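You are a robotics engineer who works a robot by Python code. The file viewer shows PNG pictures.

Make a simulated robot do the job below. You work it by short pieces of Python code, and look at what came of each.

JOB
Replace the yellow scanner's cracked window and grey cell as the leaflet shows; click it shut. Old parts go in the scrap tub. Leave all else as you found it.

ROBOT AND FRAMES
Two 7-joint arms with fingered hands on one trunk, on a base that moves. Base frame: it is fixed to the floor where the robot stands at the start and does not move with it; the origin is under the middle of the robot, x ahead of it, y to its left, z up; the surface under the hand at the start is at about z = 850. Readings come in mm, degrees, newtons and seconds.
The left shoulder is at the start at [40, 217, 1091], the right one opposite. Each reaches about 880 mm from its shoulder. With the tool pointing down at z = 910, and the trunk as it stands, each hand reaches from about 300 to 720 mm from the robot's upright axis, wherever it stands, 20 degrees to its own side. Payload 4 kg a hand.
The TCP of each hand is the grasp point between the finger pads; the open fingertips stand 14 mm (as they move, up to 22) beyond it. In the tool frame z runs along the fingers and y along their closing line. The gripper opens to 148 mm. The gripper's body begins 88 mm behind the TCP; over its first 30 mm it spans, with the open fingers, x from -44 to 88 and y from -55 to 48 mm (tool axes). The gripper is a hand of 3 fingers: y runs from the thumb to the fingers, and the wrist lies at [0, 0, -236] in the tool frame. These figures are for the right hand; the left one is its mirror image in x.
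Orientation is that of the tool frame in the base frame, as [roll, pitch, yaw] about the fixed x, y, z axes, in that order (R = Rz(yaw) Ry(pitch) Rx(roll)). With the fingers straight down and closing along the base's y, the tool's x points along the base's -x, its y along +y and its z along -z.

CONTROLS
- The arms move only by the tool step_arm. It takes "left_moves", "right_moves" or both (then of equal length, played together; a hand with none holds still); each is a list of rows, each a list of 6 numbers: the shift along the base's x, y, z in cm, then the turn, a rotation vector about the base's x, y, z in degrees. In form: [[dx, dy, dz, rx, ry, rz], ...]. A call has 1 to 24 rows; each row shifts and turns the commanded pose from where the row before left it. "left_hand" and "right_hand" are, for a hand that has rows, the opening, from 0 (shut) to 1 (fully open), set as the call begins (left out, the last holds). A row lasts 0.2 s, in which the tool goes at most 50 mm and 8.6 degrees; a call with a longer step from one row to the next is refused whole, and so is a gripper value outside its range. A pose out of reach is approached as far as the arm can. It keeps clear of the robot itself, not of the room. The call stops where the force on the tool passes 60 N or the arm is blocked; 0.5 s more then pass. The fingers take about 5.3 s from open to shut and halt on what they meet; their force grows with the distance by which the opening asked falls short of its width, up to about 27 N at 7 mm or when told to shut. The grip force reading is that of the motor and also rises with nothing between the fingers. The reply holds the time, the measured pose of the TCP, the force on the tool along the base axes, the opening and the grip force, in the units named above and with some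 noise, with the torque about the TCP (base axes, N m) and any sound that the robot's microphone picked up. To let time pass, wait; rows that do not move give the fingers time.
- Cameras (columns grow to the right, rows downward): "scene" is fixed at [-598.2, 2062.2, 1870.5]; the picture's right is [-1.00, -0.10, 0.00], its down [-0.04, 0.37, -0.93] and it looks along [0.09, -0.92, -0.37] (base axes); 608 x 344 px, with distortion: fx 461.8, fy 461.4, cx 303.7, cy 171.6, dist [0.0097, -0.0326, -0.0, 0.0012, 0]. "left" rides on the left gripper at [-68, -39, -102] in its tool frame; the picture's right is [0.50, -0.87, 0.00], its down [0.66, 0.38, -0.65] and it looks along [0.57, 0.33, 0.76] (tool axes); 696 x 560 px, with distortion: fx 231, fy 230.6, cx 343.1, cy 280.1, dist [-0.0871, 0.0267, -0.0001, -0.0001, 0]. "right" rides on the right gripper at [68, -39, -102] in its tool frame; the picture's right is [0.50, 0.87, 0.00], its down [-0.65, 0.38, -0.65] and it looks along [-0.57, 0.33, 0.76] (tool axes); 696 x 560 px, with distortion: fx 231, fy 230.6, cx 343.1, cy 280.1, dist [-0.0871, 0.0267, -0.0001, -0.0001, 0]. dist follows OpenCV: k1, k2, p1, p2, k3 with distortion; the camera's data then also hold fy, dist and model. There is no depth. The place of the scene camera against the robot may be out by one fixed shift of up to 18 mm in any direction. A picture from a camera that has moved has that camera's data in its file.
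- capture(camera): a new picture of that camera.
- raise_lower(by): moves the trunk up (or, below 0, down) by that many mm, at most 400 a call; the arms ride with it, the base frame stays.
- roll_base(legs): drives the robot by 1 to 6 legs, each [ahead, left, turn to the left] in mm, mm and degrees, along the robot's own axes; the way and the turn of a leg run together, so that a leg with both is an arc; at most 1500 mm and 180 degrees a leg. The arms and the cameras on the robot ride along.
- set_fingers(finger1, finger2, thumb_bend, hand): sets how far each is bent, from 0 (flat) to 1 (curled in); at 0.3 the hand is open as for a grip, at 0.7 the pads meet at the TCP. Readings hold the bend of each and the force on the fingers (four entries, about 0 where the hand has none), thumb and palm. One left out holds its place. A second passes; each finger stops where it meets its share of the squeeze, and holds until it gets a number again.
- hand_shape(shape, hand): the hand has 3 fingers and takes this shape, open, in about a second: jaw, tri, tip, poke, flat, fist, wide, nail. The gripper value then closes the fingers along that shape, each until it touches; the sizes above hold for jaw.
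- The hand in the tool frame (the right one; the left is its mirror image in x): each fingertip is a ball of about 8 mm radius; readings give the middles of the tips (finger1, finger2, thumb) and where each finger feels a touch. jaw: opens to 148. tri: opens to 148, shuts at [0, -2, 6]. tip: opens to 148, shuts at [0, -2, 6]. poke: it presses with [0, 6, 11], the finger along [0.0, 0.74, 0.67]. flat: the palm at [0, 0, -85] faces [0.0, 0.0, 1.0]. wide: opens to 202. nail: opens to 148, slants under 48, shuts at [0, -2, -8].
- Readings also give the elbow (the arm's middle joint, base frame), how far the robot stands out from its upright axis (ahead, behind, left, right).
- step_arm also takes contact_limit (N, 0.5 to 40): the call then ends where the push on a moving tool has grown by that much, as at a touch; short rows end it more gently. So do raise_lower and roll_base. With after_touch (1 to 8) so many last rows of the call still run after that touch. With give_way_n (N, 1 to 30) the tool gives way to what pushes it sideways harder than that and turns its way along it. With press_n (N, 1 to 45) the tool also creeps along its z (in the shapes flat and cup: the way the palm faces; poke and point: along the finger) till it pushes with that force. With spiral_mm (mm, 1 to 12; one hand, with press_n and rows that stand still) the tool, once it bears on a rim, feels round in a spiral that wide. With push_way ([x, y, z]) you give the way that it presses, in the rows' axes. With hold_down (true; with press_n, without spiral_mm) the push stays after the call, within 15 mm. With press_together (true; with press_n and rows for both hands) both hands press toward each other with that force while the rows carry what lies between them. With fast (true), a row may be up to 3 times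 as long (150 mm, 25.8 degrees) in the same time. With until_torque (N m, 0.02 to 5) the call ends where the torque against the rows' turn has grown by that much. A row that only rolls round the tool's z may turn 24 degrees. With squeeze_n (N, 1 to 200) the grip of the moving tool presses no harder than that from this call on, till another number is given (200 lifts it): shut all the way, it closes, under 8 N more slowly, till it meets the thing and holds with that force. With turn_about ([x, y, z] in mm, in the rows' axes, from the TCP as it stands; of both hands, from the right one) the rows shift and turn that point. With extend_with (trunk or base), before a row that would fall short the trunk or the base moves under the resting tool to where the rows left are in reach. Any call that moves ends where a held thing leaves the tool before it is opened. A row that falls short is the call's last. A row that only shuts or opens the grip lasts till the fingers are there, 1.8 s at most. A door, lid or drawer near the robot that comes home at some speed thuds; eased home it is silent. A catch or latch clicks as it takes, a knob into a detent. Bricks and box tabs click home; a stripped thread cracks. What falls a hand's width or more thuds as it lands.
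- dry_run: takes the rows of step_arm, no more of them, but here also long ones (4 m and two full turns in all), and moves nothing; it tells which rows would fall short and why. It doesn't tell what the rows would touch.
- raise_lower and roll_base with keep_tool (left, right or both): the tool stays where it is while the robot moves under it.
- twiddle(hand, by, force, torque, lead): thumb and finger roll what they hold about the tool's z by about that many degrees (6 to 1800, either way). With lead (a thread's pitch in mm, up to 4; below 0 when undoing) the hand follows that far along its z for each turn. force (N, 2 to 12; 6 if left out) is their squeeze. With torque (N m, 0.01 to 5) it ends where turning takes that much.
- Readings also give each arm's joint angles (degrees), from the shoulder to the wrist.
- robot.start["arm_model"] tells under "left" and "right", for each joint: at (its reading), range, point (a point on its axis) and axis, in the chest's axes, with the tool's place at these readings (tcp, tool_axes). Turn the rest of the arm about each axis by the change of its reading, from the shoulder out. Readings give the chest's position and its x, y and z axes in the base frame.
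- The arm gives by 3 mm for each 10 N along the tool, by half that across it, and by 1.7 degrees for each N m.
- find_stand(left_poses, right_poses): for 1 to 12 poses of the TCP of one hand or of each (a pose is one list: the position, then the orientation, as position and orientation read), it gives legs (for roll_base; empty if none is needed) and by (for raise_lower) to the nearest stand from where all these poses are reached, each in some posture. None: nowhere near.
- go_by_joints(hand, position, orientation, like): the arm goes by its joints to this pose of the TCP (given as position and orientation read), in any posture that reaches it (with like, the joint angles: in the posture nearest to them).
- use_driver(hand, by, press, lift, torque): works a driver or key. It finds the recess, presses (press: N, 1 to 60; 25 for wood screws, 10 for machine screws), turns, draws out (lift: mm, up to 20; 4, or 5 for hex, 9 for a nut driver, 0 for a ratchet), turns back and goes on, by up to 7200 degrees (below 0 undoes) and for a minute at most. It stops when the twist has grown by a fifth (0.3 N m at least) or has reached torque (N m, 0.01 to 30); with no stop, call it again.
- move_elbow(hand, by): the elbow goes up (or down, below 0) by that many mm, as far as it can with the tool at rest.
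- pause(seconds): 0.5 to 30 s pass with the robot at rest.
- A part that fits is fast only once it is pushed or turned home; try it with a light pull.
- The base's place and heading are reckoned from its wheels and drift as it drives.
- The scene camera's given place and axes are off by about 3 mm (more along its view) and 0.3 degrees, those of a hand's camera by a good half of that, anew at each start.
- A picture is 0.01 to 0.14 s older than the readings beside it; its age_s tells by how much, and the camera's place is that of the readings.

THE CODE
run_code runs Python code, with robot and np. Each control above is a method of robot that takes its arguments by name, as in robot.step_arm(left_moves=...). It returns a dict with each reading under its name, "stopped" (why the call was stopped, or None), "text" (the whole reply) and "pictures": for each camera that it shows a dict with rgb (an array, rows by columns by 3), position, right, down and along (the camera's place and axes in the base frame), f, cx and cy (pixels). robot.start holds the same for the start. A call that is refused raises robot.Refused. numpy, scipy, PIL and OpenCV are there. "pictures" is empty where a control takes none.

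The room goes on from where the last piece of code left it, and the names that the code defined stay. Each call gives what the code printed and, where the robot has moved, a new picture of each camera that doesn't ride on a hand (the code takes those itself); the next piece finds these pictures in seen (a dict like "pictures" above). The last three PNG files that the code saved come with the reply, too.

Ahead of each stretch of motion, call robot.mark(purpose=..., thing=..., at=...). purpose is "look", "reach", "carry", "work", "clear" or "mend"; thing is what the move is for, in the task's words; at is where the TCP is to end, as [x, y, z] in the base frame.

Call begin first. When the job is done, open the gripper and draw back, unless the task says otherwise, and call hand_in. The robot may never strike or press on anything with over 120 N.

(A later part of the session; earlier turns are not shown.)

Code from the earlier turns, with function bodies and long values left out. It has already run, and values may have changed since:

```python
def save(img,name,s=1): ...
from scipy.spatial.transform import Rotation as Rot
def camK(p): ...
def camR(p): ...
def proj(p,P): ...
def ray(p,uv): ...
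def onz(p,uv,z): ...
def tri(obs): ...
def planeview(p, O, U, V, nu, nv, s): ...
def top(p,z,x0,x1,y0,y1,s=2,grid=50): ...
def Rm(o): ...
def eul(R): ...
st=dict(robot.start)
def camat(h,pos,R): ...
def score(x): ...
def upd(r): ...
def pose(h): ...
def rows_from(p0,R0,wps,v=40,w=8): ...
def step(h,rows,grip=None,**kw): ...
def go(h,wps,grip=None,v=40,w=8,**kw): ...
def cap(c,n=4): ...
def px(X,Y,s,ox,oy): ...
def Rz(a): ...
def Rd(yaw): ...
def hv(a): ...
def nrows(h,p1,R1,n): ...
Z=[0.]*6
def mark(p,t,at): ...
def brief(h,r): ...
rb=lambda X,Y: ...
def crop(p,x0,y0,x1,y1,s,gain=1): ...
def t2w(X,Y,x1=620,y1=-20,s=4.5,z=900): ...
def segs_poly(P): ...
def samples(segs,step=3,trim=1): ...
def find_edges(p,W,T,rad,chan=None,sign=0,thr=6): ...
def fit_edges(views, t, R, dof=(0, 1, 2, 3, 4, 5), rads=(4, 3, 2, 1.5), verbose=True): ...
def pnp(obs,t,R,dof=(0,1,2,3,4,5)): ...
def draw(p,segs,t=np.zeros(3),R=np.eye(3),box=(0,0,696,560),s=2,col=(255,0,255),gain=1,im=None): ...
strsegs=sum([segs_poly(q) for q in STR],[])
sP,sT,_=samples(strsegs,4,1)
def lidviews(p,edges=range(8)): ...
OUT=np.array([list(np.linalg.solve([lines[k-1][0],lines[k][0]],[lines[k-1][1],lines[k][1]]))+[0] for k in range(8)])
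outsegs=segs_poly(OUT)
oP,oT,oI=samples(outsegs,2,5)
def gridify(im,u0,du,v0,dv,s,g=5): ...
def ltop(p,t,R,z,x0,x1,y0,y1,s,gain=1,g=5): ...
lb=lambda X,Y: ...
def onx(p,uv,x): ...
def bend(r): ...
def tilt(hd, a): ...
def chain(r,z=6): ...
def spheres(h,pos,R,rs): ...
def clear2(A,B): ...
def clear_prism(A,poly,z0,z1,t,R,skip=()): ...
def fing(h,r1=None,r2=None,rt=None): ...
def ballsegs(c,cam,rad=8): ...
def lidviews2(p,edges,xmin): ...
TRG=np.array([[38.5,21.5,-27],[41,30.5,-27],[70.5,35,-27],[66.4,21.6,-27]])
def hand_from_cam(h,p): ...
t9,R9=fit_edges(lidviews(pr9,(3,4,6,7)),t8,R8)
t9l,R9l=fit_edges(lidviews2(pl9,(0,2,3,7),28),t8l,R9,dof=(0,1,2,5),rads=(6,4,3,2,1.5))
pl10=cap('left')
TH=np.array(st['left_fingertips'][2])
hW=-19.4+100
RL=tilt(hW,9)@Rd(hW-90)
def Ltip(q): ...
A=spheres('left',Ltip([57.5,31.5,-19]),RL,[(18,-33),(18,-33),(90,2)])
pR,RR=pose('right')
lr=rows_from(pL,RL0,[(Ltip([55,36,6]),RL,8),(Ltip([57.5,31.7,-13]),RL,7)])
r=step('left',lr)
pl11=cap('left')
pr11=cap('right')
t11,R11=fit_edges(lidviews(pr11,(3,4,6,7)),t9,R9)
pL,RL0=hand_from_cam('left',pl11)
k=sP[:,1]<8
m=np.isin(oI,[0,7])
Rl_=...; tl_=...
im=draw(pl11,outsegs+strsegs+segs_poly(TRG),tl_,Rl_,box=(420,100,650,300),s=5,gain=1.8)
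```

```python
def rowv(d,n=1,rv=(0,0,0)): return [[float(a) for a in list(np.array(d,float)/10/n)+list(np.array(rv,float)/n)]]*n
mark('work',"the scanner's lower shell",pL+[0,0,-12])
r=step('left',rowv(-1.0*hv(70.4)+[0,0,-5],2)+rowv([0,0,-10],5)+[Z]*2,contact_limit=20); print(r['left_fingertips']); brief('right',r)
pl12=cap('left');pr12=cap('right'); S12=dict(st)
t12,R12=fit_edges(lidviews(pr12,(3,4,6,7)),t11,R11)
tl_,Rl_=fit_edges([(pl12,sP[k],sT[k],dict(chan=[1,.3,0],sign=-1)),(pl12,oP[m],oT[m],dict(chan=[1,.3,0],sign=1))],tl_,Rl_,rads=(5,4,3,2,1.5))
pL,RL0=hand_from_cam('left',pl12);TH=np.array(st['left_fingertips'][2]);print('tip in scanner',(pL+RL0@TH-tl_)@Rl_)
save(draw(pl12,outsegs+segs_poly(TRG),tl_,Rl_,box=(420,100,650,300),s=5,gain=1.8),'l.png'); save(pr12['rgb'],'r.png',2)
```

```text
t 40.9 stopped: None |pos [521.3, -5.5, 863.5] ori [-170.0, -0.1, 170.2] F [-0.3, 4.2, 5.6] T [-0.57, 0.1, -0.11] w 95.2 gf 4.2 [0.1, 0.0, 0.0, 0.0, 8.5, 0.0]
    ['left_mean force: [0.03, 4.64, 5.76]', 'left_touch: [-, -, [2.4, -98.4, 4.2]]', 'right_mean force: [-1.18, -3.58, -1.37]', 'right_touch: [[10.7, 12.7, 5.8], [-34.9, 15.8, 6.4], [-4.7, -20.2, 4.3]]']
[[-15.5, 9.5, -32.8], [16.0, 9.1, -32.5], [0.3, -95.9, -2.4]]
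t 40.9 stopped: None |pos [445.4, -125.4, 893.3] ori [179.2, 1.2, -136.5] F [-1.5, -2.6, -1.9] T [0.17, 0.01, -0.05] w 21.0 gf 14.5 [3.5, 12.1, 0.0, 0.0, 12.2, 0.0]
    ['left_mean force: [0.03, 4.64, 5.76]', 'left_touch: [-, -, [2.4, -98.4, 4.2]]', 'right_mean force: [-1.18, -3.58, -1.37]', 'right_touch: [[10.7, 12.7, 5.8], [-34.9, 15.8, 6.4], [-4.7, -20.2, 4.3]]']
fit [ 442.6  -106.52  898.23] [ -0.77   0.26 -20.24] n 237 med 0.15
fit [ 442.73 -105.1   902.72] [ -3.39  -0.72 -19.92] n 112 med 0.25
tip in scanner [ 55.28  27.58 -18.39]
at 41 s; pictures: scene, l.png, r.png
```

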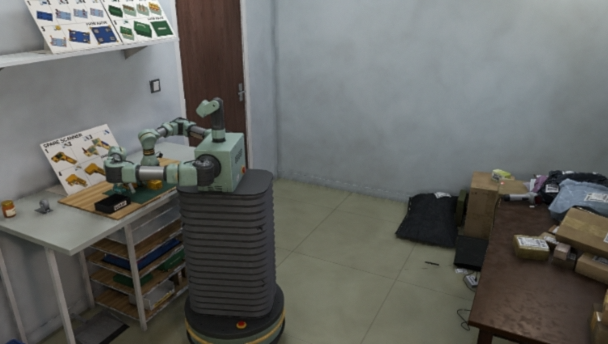

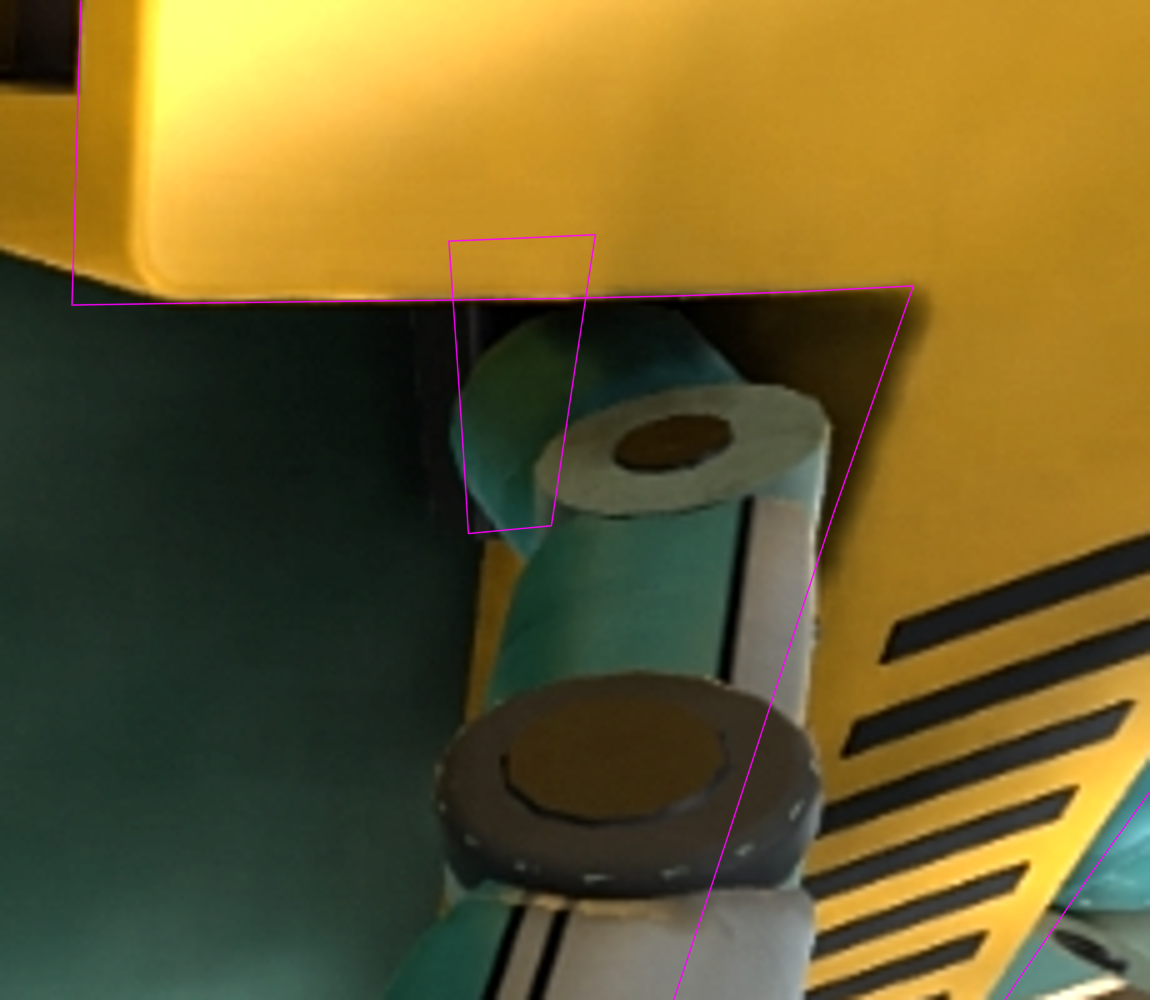

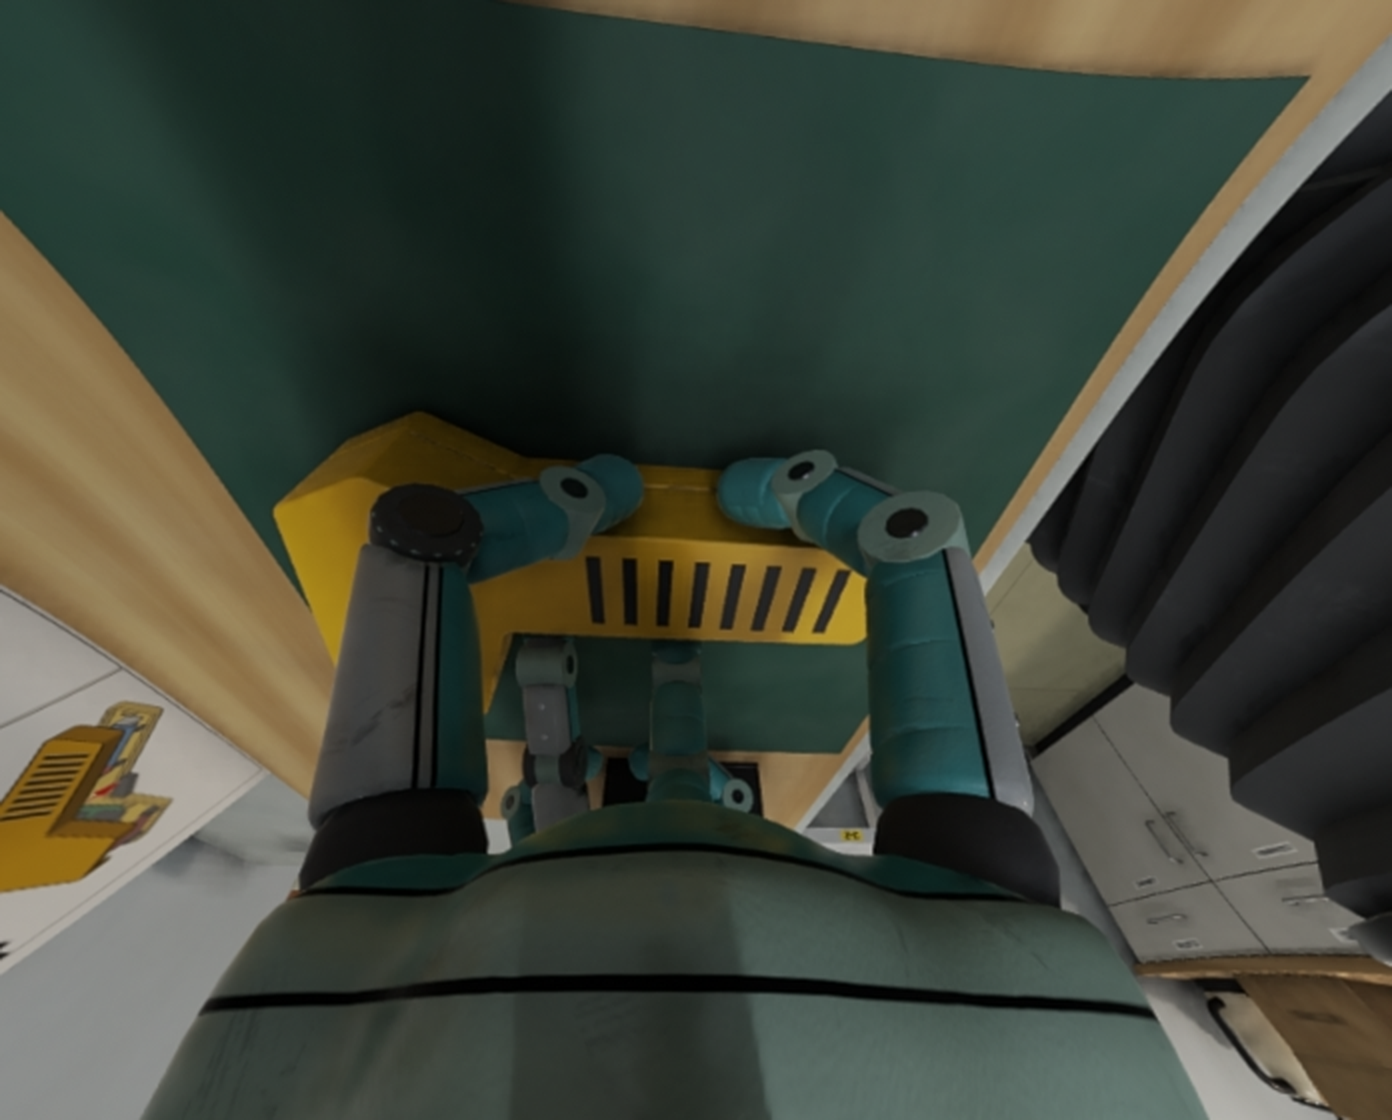

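```python
pL,RL0=pose('left')
hW=-20+97; RL=tilt(hW,13)@Rd(hW-90)
tip=np.array([440.3,-106.5,900.3])+Rz(-20.2)@np.array([57.5,31.5,-19])
PL=tip-RL@np.array([0,-38,15]); print(PL)
P1=PL+hv(hW)*22+[0,0,32]
print(robot.dry_run(left_moves=rows_from(pL,RL0,[(pL+[0,0,30],RL0),(P1,RL),(PL,RL)]))['text'])
mark('mend',"the scanner's lower shell",P1)
r=step('left',rows_from(pL-[0,0,2],RL0,[(pL+hv(hW)*2+[0,0,36],RL0,13),(P1,RL,15)]))
r=upd(robot.hand_shape(shape='flat',hand='left')); brief('left',r); print(r['left_fingertips'],r['left_bend'])
r=upd(robot.set_fingers(hand='left',finger1=1,finger2=1)); brief('left',r); print(r['left_fingertips'],r['left_bend'])
pl13=cap('left');pr13=cap('right'); S13=dict(st)
save(pl13['rgb'],'l.png',2); save(pr13['rgb'],'r.png',2)
```

```text
[514.23 -57.43 887.37]
every row is in reach
left fingertips at the last pose, as now bent (base frame): [[532.0, -47.0, 914.0], [501.0, -39.0, 915.0], [493.0, -149.0, 906.0]]
t 42.6 stopped: None |pos [518.5, -36.9, 918.2] ori [-168.2, 0.1, 167.2] F [0.0, 0.5, 0.1] T [0.03, -0.01, 0.01] w 95.7 gf 0.1 [0.0, 0.1, 0.0, 0.0, 0.0, 0.1]
    ['right_touch: [[10.7, 13.8, 5.2], [-34.6, 15.3, 7.0], [-5.7, -19.5, 4.1]]']
t 43.5 stopped: None |pos [518.5, -36.7, 918.3] ori [-168.2, 0.1, 167.2] F [0.2, 0.9, -1.0] T [0.02, 0.02, 0.0] w 0.0 gf 0.0 [0.0, 0.0, 0.0, 0.0, 0.0, 0.0]
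    ['right_touch: [[11.0, 12.4, 4.7], [-34.6, 16.2, 7.2], [-4.7, -19.6, 4.0]]']
[[-13.9, 12.9, 14.9], [16.1, 9.1, 14.6], [-0.2, 30.1, -6.6]] [0.6, 0.6, 0.76]
t 44.9 stopped: None |pos [518.6, -36.7, 918.3] ori [-168.2, 0.1, 167.2] F [-1.0, 0.9, 0.3] T [0.0, -0.02, 0.0] w 24.0 gf 0.1 [0.0, 0.0, 0.0, 0.1, 0.0, 0.0]
    ['left_mean force: [0.18, -0.07, 0.18]', 'right_mean force: [0.19, 0.03, 0.38]', 'right_touch: [[10.5, 13.1, 5.9], [-35.0, 15.7, 6.7], [-4.5, -19.9, 3.7]]']
[[-5.2, 0.4, 9.3], [5.9, -0.4, 9.5], [1.1, 32.6, -9.7]] [0.7, 0.7, 0.8]
at 45 s; pictures: scene, l.png, r.png
```

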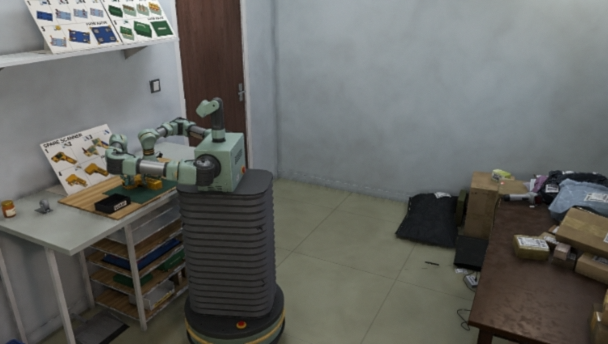

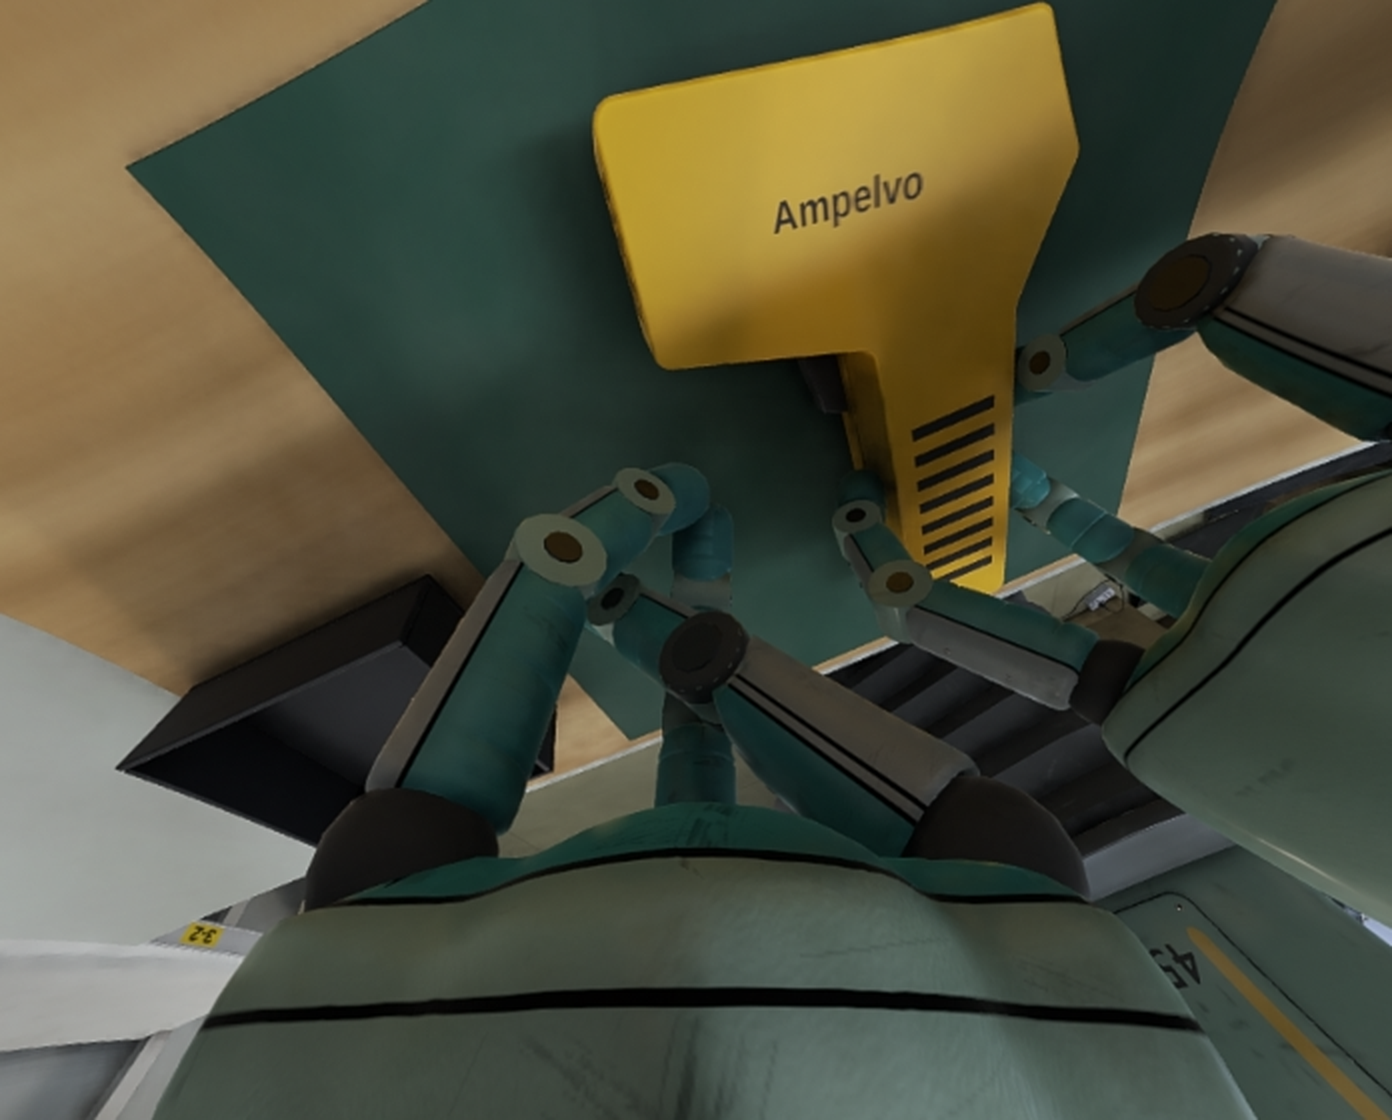

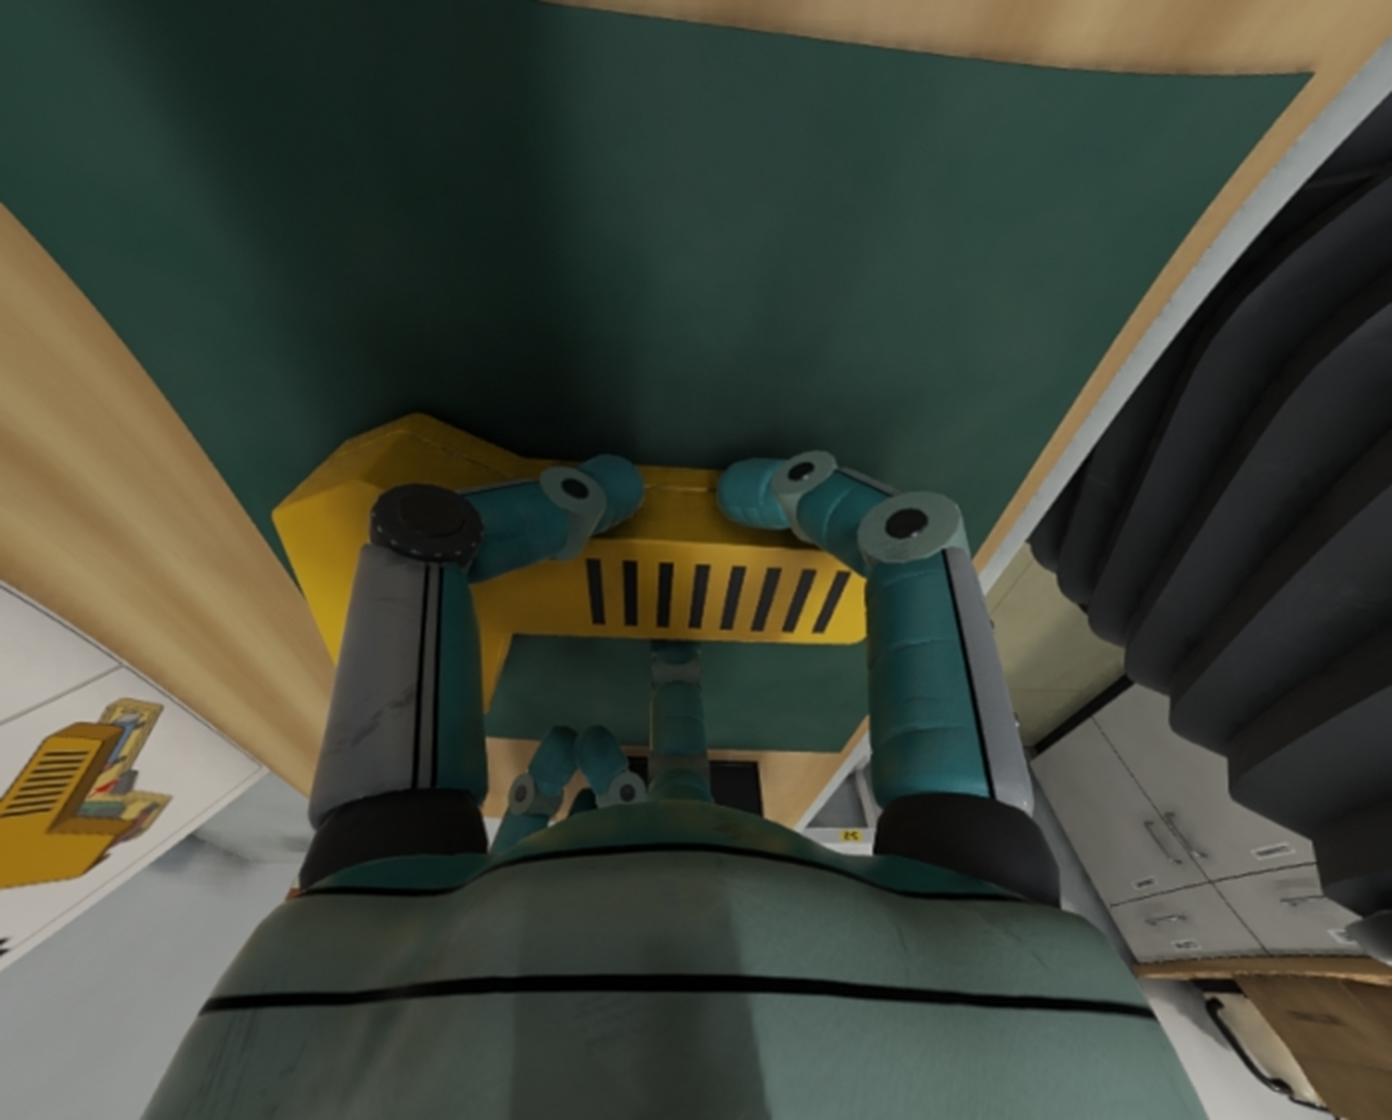

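```python
F2=np.array([16.1,9.1,14.6])
RL=tilt(hW,19)@Rd(hW+30); PL=tip-RL@F2
pL,RL0=pose('left'); P1=PL+hv(hW)*32+[0,0,28]; print(pL,P1,PL)
lr=rows_from(pL,RL0,[(P1,RL)],w=8.4)
pR,RR=pose('right'); B=spheres('right',pR,RR,[22,42,22])
def along(p,R,rows):
    for q in rows:
        p=p+np.array(q[:3])*10; R=Rot.from_rotvec(q[3:],degrees=True).as_matrix()@R; yield p,R
print([clear2(spheres('left',p,R,[6,6,-5]),B)[0] for p,R in along(pL,RL0,lr)])
print(clear2(spheres('left',PL,RL,[(105,-9),(18,15),(105,-9)]),B))
print(robot.dry_run(left_moves=lr+rowv(PL-P1,2))['text'])
mark('reach',"the scanner's lower shell",PL)
r=step('left',lr)
r=upd(robot.hand_shape(shape='flat',hand='left')); print(r['left_fingertips'],r['left_bend'])
r=upd(robot.set_fingers(hand='left',finger1=0.02,thumb_bend=0.02)); brief('left',r); print(r['left_fingertips'],r['left_bend'])
pl14=cap('left');pr14=cap('right'); S14=dict(st)
save(pl14['rgb'],'l.png',2); save(pr14['rgb'],'r.png',2)
```

```text
[518.6 -36.7 918.3] [517.18 -43.91 917.08] [509.98 -75.09 889.08]
[np.float64(35.3), np.float64(35.4), np.float64(31.3), np.float64(27.2), np.float64(23.2), np.float64(19.6), np.float64(16.7), np.float64(14.8), np.float64(13.7), np.float64(13.8), np.float64(15.0), np.float64(17.5), np.float64(21.0), np.float64(25.2), np.float64(29.4)]
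(np.float64(14.3), np.int64(76), np.int64(83))
every row is in reach
left fingertips at the last pose, as now bent (base frame): [[507.0, -74.0, 879.0], [511.0, -84.0, 882.0], [479.0, -81.0, 904.0]]
t 48.6 stopped: None |pos [516.2, -44.8, 915.8] ori [170.6, -16.2, -71.7] F [-0.3, 0.1, -0.3] T [0.0, 0.01, -0.04] w 25.1 gf 0.0 [0.0, 0.1, 0.1, 0.1, 0.0, 0.1]
    ['right_touch: [[10.8, 13.7, 4.7], [-35.1, 16.0, 6.6], [-5.2, -20.0, 4.2]]']
[[-13.1, 11.4, 15.4], [15.4, 7.7, 15.2], [0.1, 33.2, -10.3]] [0.6, 0.61, 0.77]
t 50.8 stopped: None |pos [516.4, -44.5, 915.5] ori [170.5, -16.2, -71.7] F [-0.3, 0.3, 0.0] T [-0.07, 0.02, 0.0] w 54.1 gf 0.2 [0.0, 0.1, 0.1, 0.1, 0.1, 0.0]
    ['left_mean force: [0.24, 0.14, 0.2]', 'right_mean force: [0.02, -0.04, 0.52]', 'right_touch: [[10.5, 13.0, 4.9], [-34.5, 16.3, 6.9], [-5.7, -20.4, 4.8]]']
[[-48.1, 28.3, 16.0], [15.4, 7.7, 15.2], [-0.1, -20.8, 14.8]] [0.42, 0.61, 0.3]
at 51 s; pictures: scene, l.png, r.png
```

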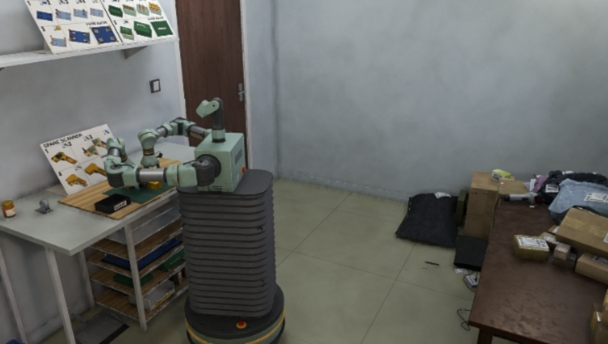

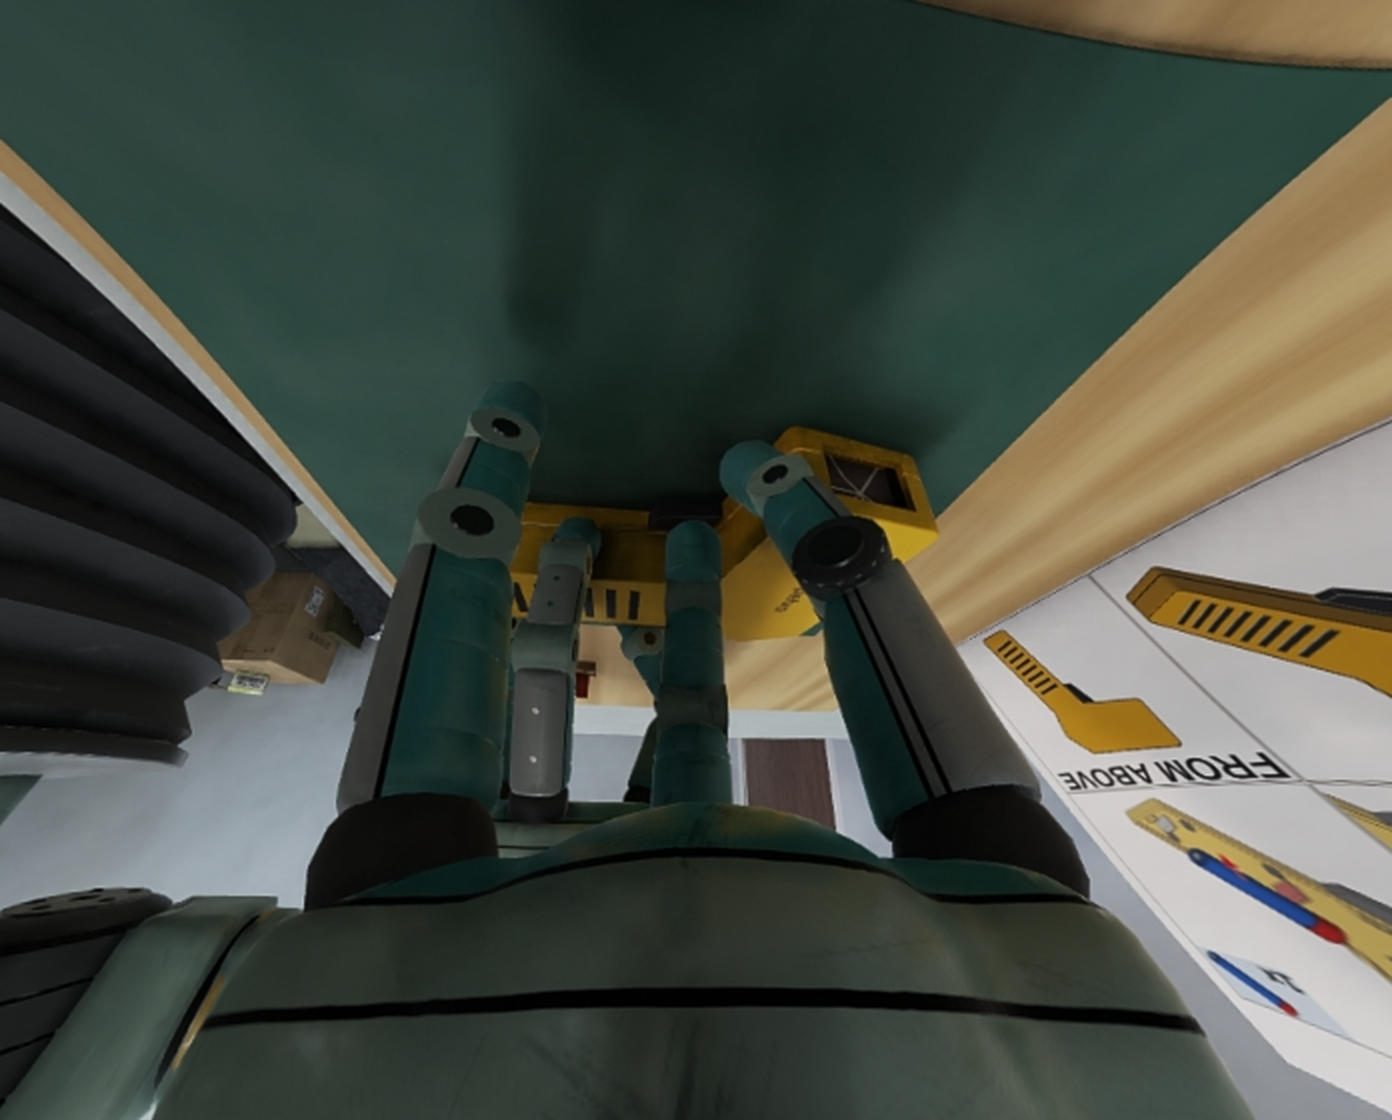

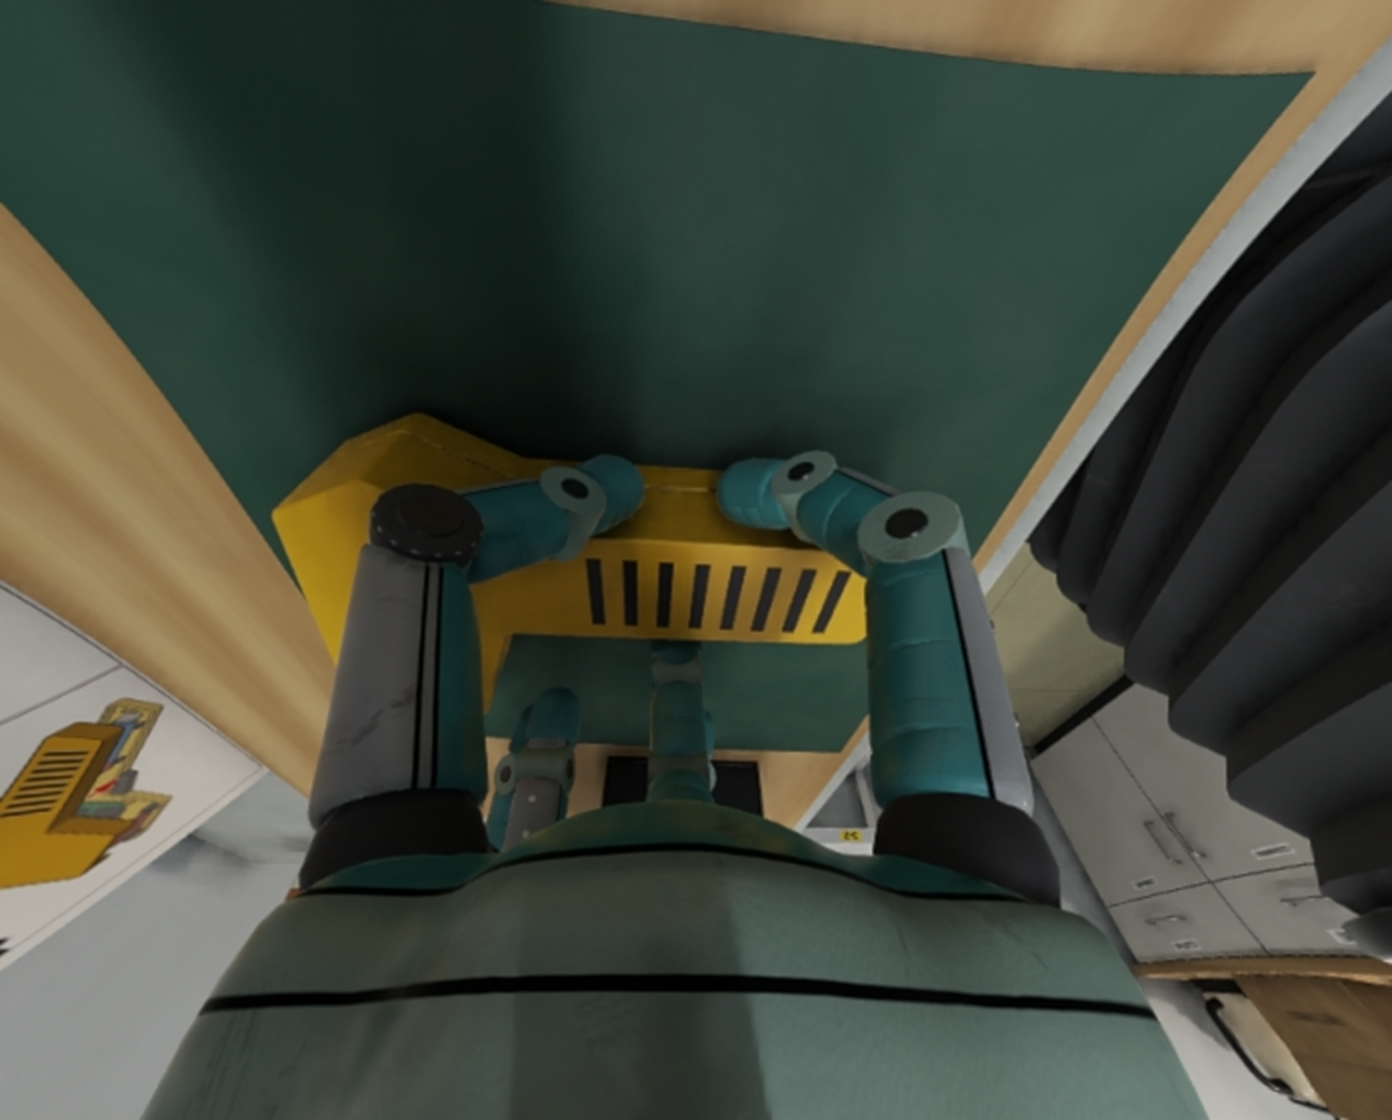

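```python
r=upd(robot.pause(seconds=2)); brief('left',r); print(r['left_fingertips'],r['left_bend'],r['left_joint angles'],r['left_elbow'])
pl14=cap('left');pr14=cap('right'); S14=dict(st)
save(pl14['rgb'],'l.png',2); save(crop(cap('scene'),80,110,200,210,10),'s.png')
```

```text
t 52.8 stopped: None |pos [516.4, -44.5, 915.5] ori [170.5, -16.2, -71.7] F [0.8, 0.2, 0.1] T [-0.02, 0.01, 0.0] w 173.5 gf 0.0 [0.0, 0.2, 0.0, 0.0, 0.0, 0.0]
    ['left_mean force: [-0.2, 0.11, 0.07]', 'right_mean force: [-0.03, -0.03, 0.26]', 'right_touch: [[11.7, 12.7, 4.9], [-34.6, 16.5, 7.4], [-5.0, -20.2, 3.7]]']
[[-92.7, 53.7, -8.1], [15.4, 7.7, 15.2], [0.1, -110.6, -14.0]] [0.08, 0.61, 0.08] [89.1, 13.6, -78.7, 82.9, -114.2, 102.6, 54.6] [406.1, 272.1, 1090.5]
at 53 s; pictures: scene, l.png, s.png
```

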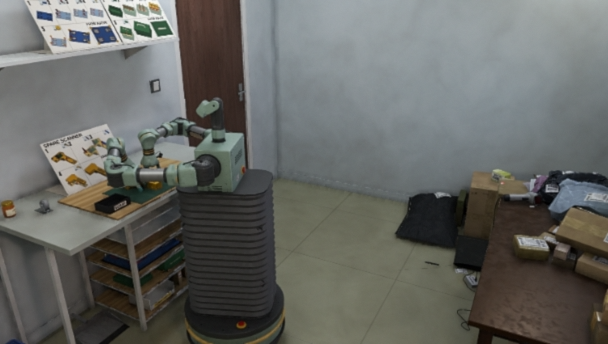

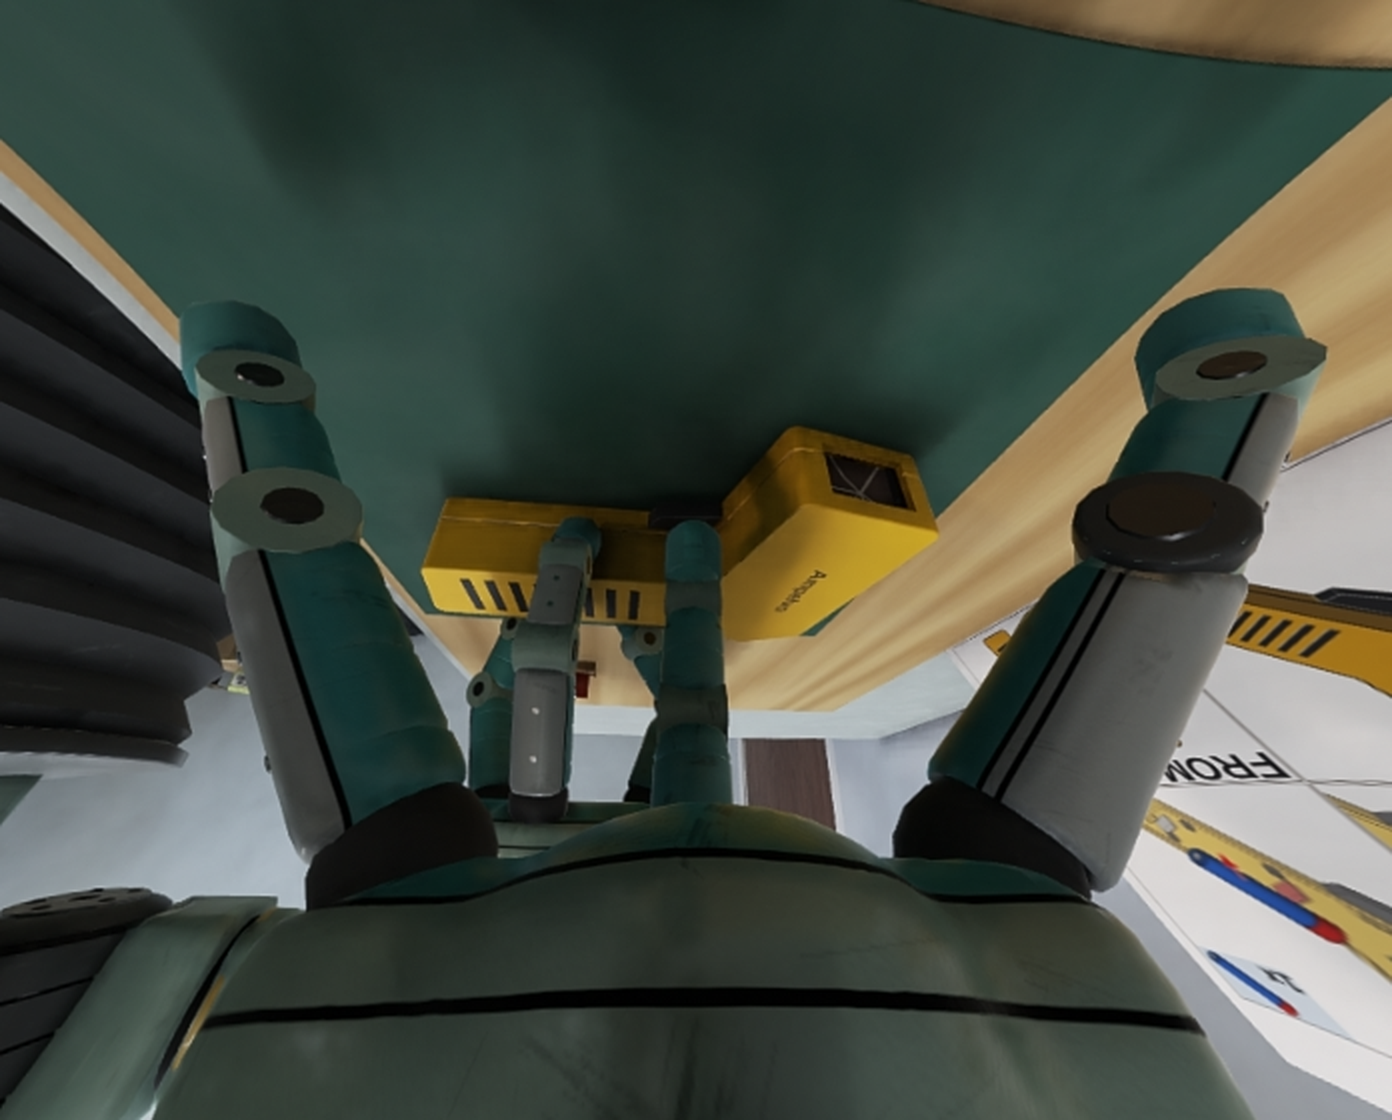

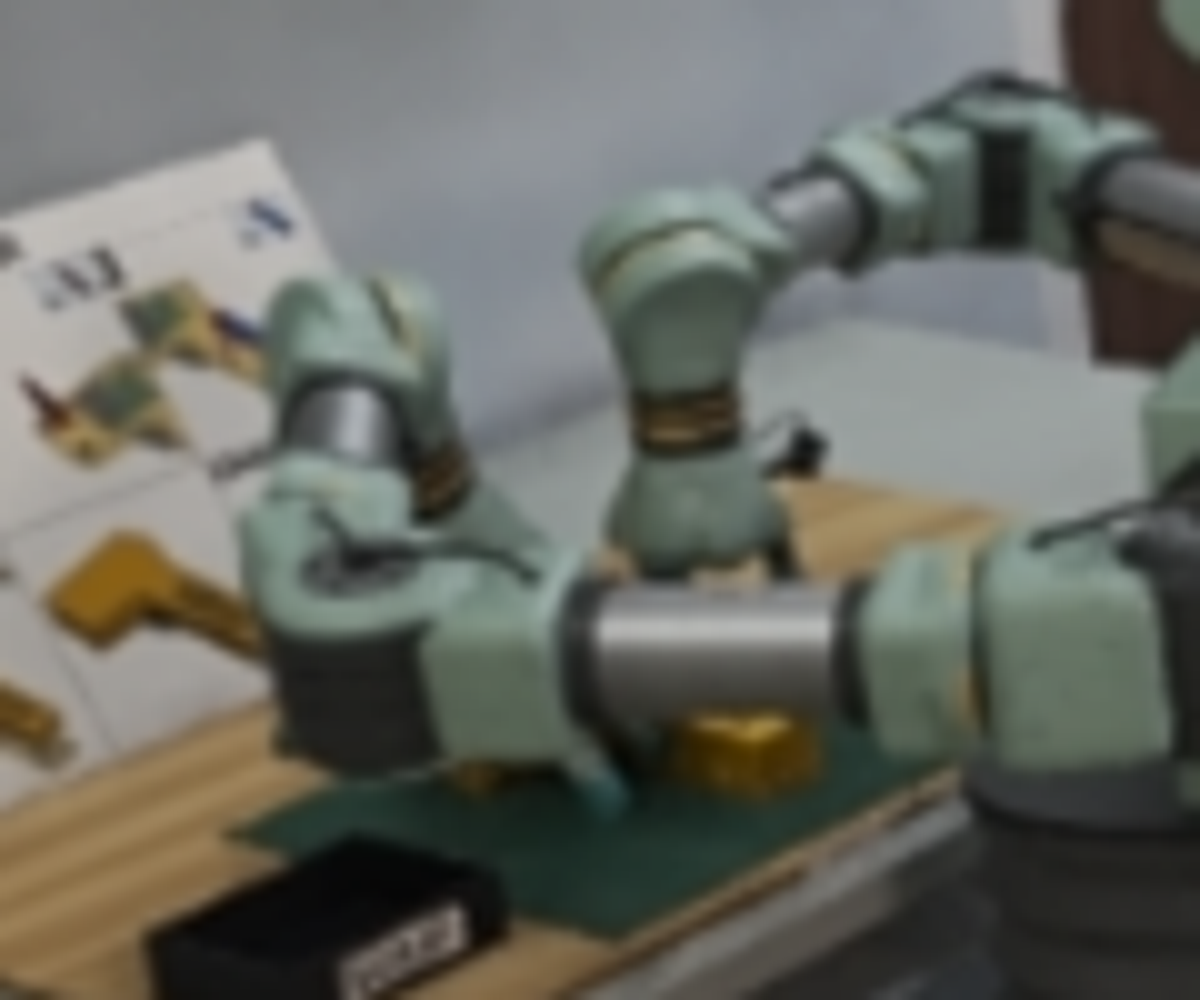

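```python
def leftfit(p,t,R,rads=(4,3,2,1.5),dof=(0,1,2,5)):
    k=(sP[:,0]<-10)|(sP[:,0]>20)
    mb=np.isin(oI,[6,7,0])&~((oP[:,0]>35)&(oP[:,0]<72))
    mt=np.isin(oI,[6,7,0,1,5])&~((oP[:,0]>-5)&(oP[:,0]<70))
    return fit_edges([(p,sP[k],sT[k],dict(chan=[1,.3,0],sign=-1)),(p,oP[mt],oT[mt],dict(chan=[1,.3,0],sign=1)),(p,oP[mb]-[0,0,36],oT[mb],dict(chan=[1,.3,0],sign=1))],t,R,rads=rads,dof=dof)
t14,R14=fit_edges(lidviews(pr14,(3,4,6,7)),t12,R12)
tl_,Rl_=leftfit(pl14,[440.3,-106.5,900.8],R14)
pL,RL0=hand_from_cam('left',pl14); F2=np.array(st['left_fingertips'][1]); print('tip',(pL+RL0@F2-tl_)@Rl_)
RL=tilt(hW,18)@Rd(hW+30)
def Ltip(q): return tl_+Rl_@np.array(q)-RL@F2
print([(Ltip([57.5,31,-19])+RL@np.array(f)).round(1) for f in st['left_fingertips']])
save(draw(pl14,outsegs+strsegs+segs_poly(TRG)+segs_poly(OUT-[0,0,36]),tl_,Rl_,box=(200,200,480,330),s=5,gain=1.6),'a.png')
```

```text
fit [ 442.25 -104.59  900.3 ] [ -1.54  -0.21 -20.15] n 241 med 0.13
fit [ 442.76 -104.72  901.59] [ -1.54  -0.21 -21.01] n 289 med 0.2
tip [52.32 61.51  6.96]
[array([432.7,  -3.3, 882.3]), array([507.4, -96.9, 882. ]), array([617.3, -42.4, 887.4])]
at 53 s; pictures: a.png
```

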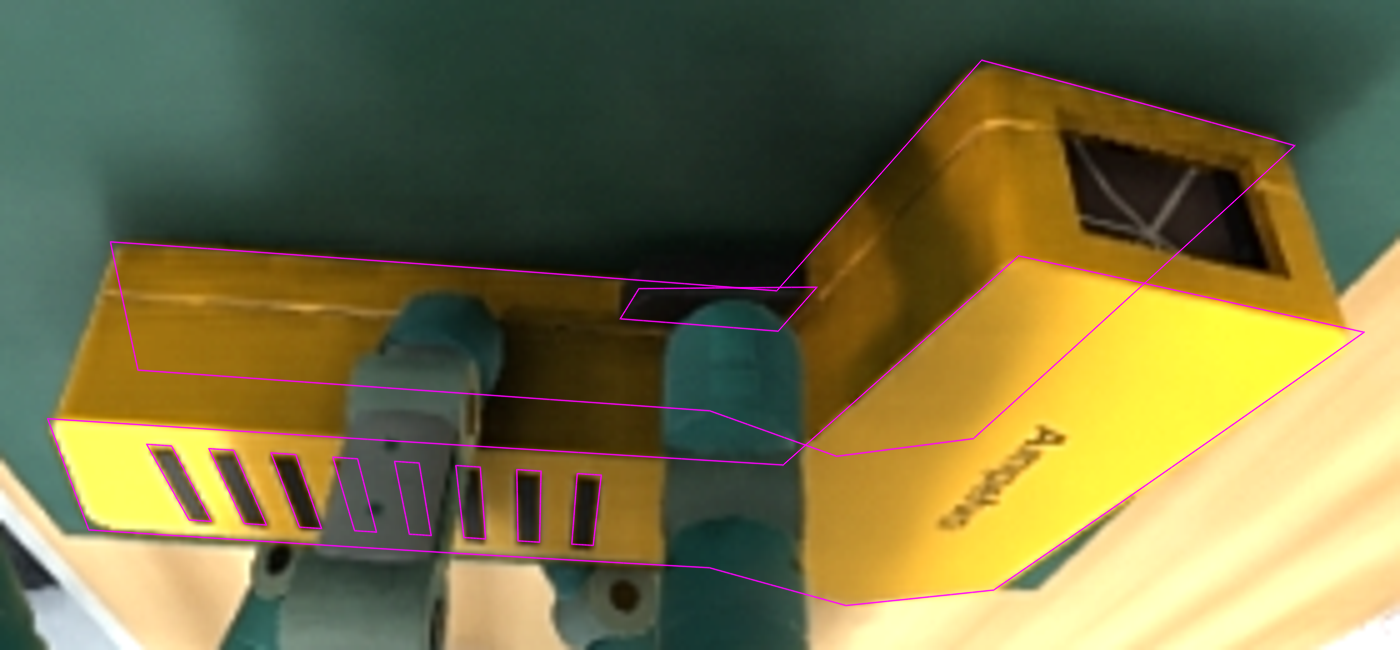

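```python
r=step('left',rows_from(pL,RL0,[(Ltip([56,35,-6]),RL,10),(Ltip([57,31.5,-15]),RL,5)]))
pl15=cap('left'); tl_,Rl_=leftfit(pl15,tl_,Rl_)
pL,RL0=hand_from_cam('left',pl15); F2=np.array(st['left_fingertips'][1]); q=(pL+RL0@F2-tl_)@Rl_; print('tip',q,st['left_fingertips'])
save(draw(pl15,outsegs+segs_poly(TRG),tl_,Rl_,box=(180,200,530,350),s=4,gain=1.8),'a.png')
```

```text
t 54.4 stopped: None |pos [509.4, -75.9, 895.8] ori [170.6, -15.7, -71.8] F [0.4, 0.3, 0.1] T [-0.02, -0.02, -0.01] w 178.1 gf 0.2 [0.1, 0.1, 0.0, 0.1, 0.0, 0.0]
    ['right_touch: [[10.4, 12.8, 5.2], [-35.0, 16.1, 7.6], [-5.5, -19.8, 3.8]]']
fit [ 444.41 -104.49  900.63] [ -1.54  -0.21 -20.94] n 279 med 0.24
tip [ 56.27  31.5  -13.65] [[-97.4, 56.0, -13.6], [15.4, 7.7, 15.2], [0.1, -110.6, -14.0]]
at 54 s; pictures: scene, a.png
```

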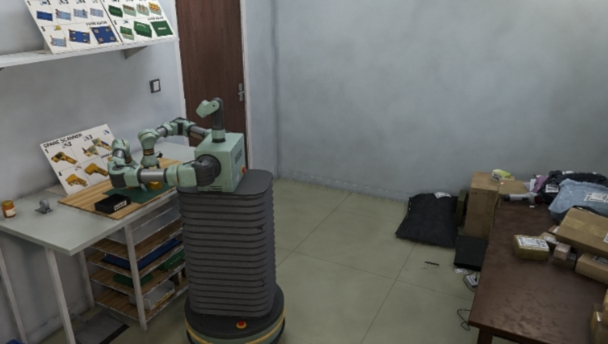

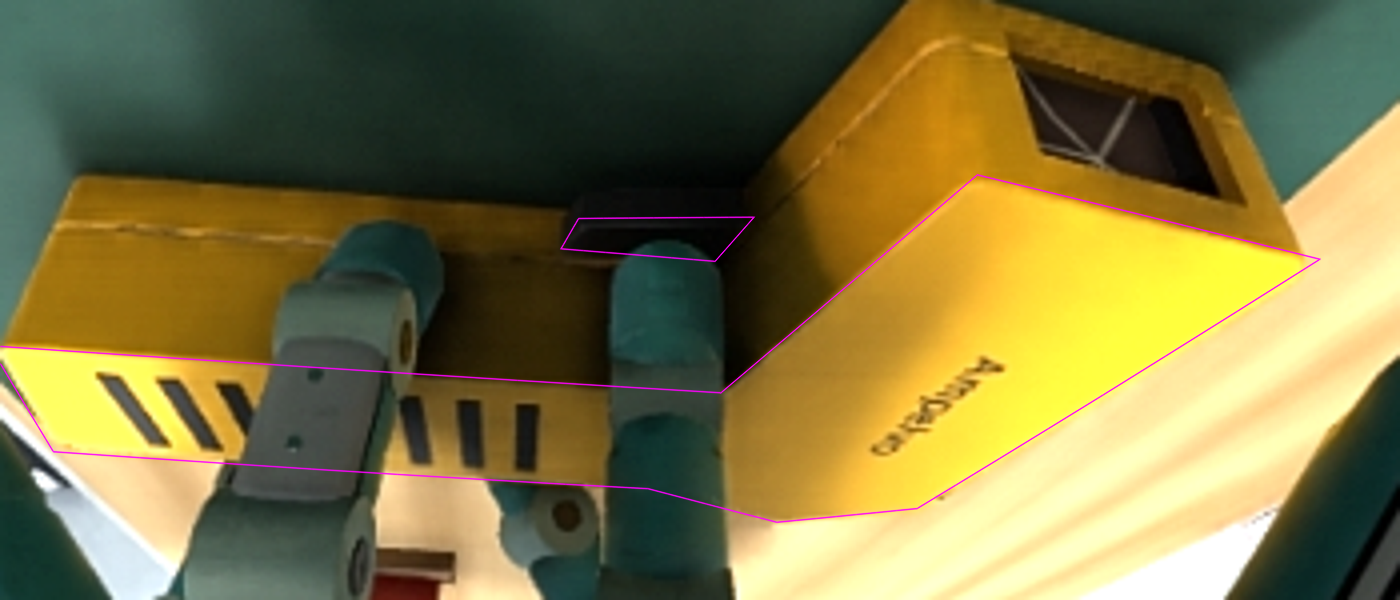

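```python
mark('work',"the scanner's lower shell",pL+[0,0,-7])
r=step('left',rowv(Rl_@np.array([1,-1.3,-4.5]),2)+rowv([0,0,-7],4)+[Z]*2,contact_limit=24); print(r['left_fingertips']); brief('right',r)
pl16=cap('left'); pr16=cap('right'); t16,R16=fit_edges(lidviews(pr16,(3,4,6,7)),t14,R14); tl_,Rl_=leftfit(pl16,tl_,R16)
pL,RL0=hand_from_cam('left',pl16); F2=np.array(st['left_fingertips'][1]); q=(pL+RL0@F2-tl_)@Rl_; print('tip',q)
save(draw(pl16,outsegs+segs_poly(TRG),tl_,Rl_,box=(180,200,530,350),s=4,gain=1.8),'a.png')
```

```text
t 56.1 stopped: None |pos [511.0, -76.4, 891.1] ori [170.4, -16.4, -71.8] F [-1.1, 2.3, 11.8] T [-0.29, 0.11, 0.01] w 178.1 gf 6.0 [0.0, 12.3, 0.0, 0.1, 0.0, 0.1]
    ['left_mean force: [-0.16, 1.76, 12.5]', 'left_touch: [-, [17.5, 10.8, 23.7], -]', 'right_mean force: [0.52, -2.03, -2.73]', 'right_touch: [[10.4, 12.4, 4.5], [-34.7, 16.4, 6.9], [-5.3, -19.2, 3.5]]']
[[-97.4, 56.0, -13.6], [15.4, 7.7, 15.2], [0.1, -110.6, -14.0]]
t 56.1 stopped: None |pos [444.8, -125.2, 891.9] ori [179.2, 1.3, -136.5] F [0.9, -1.4, -3.5] T [0.17, 0.01, 0.0] w 21.0 gf 13.4 [3.3, 12.7, 0.0, 0.0, 10.8, 0.1]
    ['left_mean force: [-0.16, 1.76, 12.5]', 'left_touch: [-, [17.5, 10.8, 23.7], -]', 'right_mean force: [0.52, -2.03, -2.73]', 'right_touch: [[10.4, 12.4, 4.5], [-34.7, 16.4, 6.9], [-5.3, -19.2, 3.5]]']
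fit [ 442.89 -105.64  898.7 ] [ -0.45   0.44 -20.34] n 242 med 0.15
fit [ 443.76 -105.17  900.12] [ -0.45   0.44 -21.39] n 280 med 0.3
tip [ 57.62  31.03 -18.11]
at 56 s; pictures: scene, a.png
```

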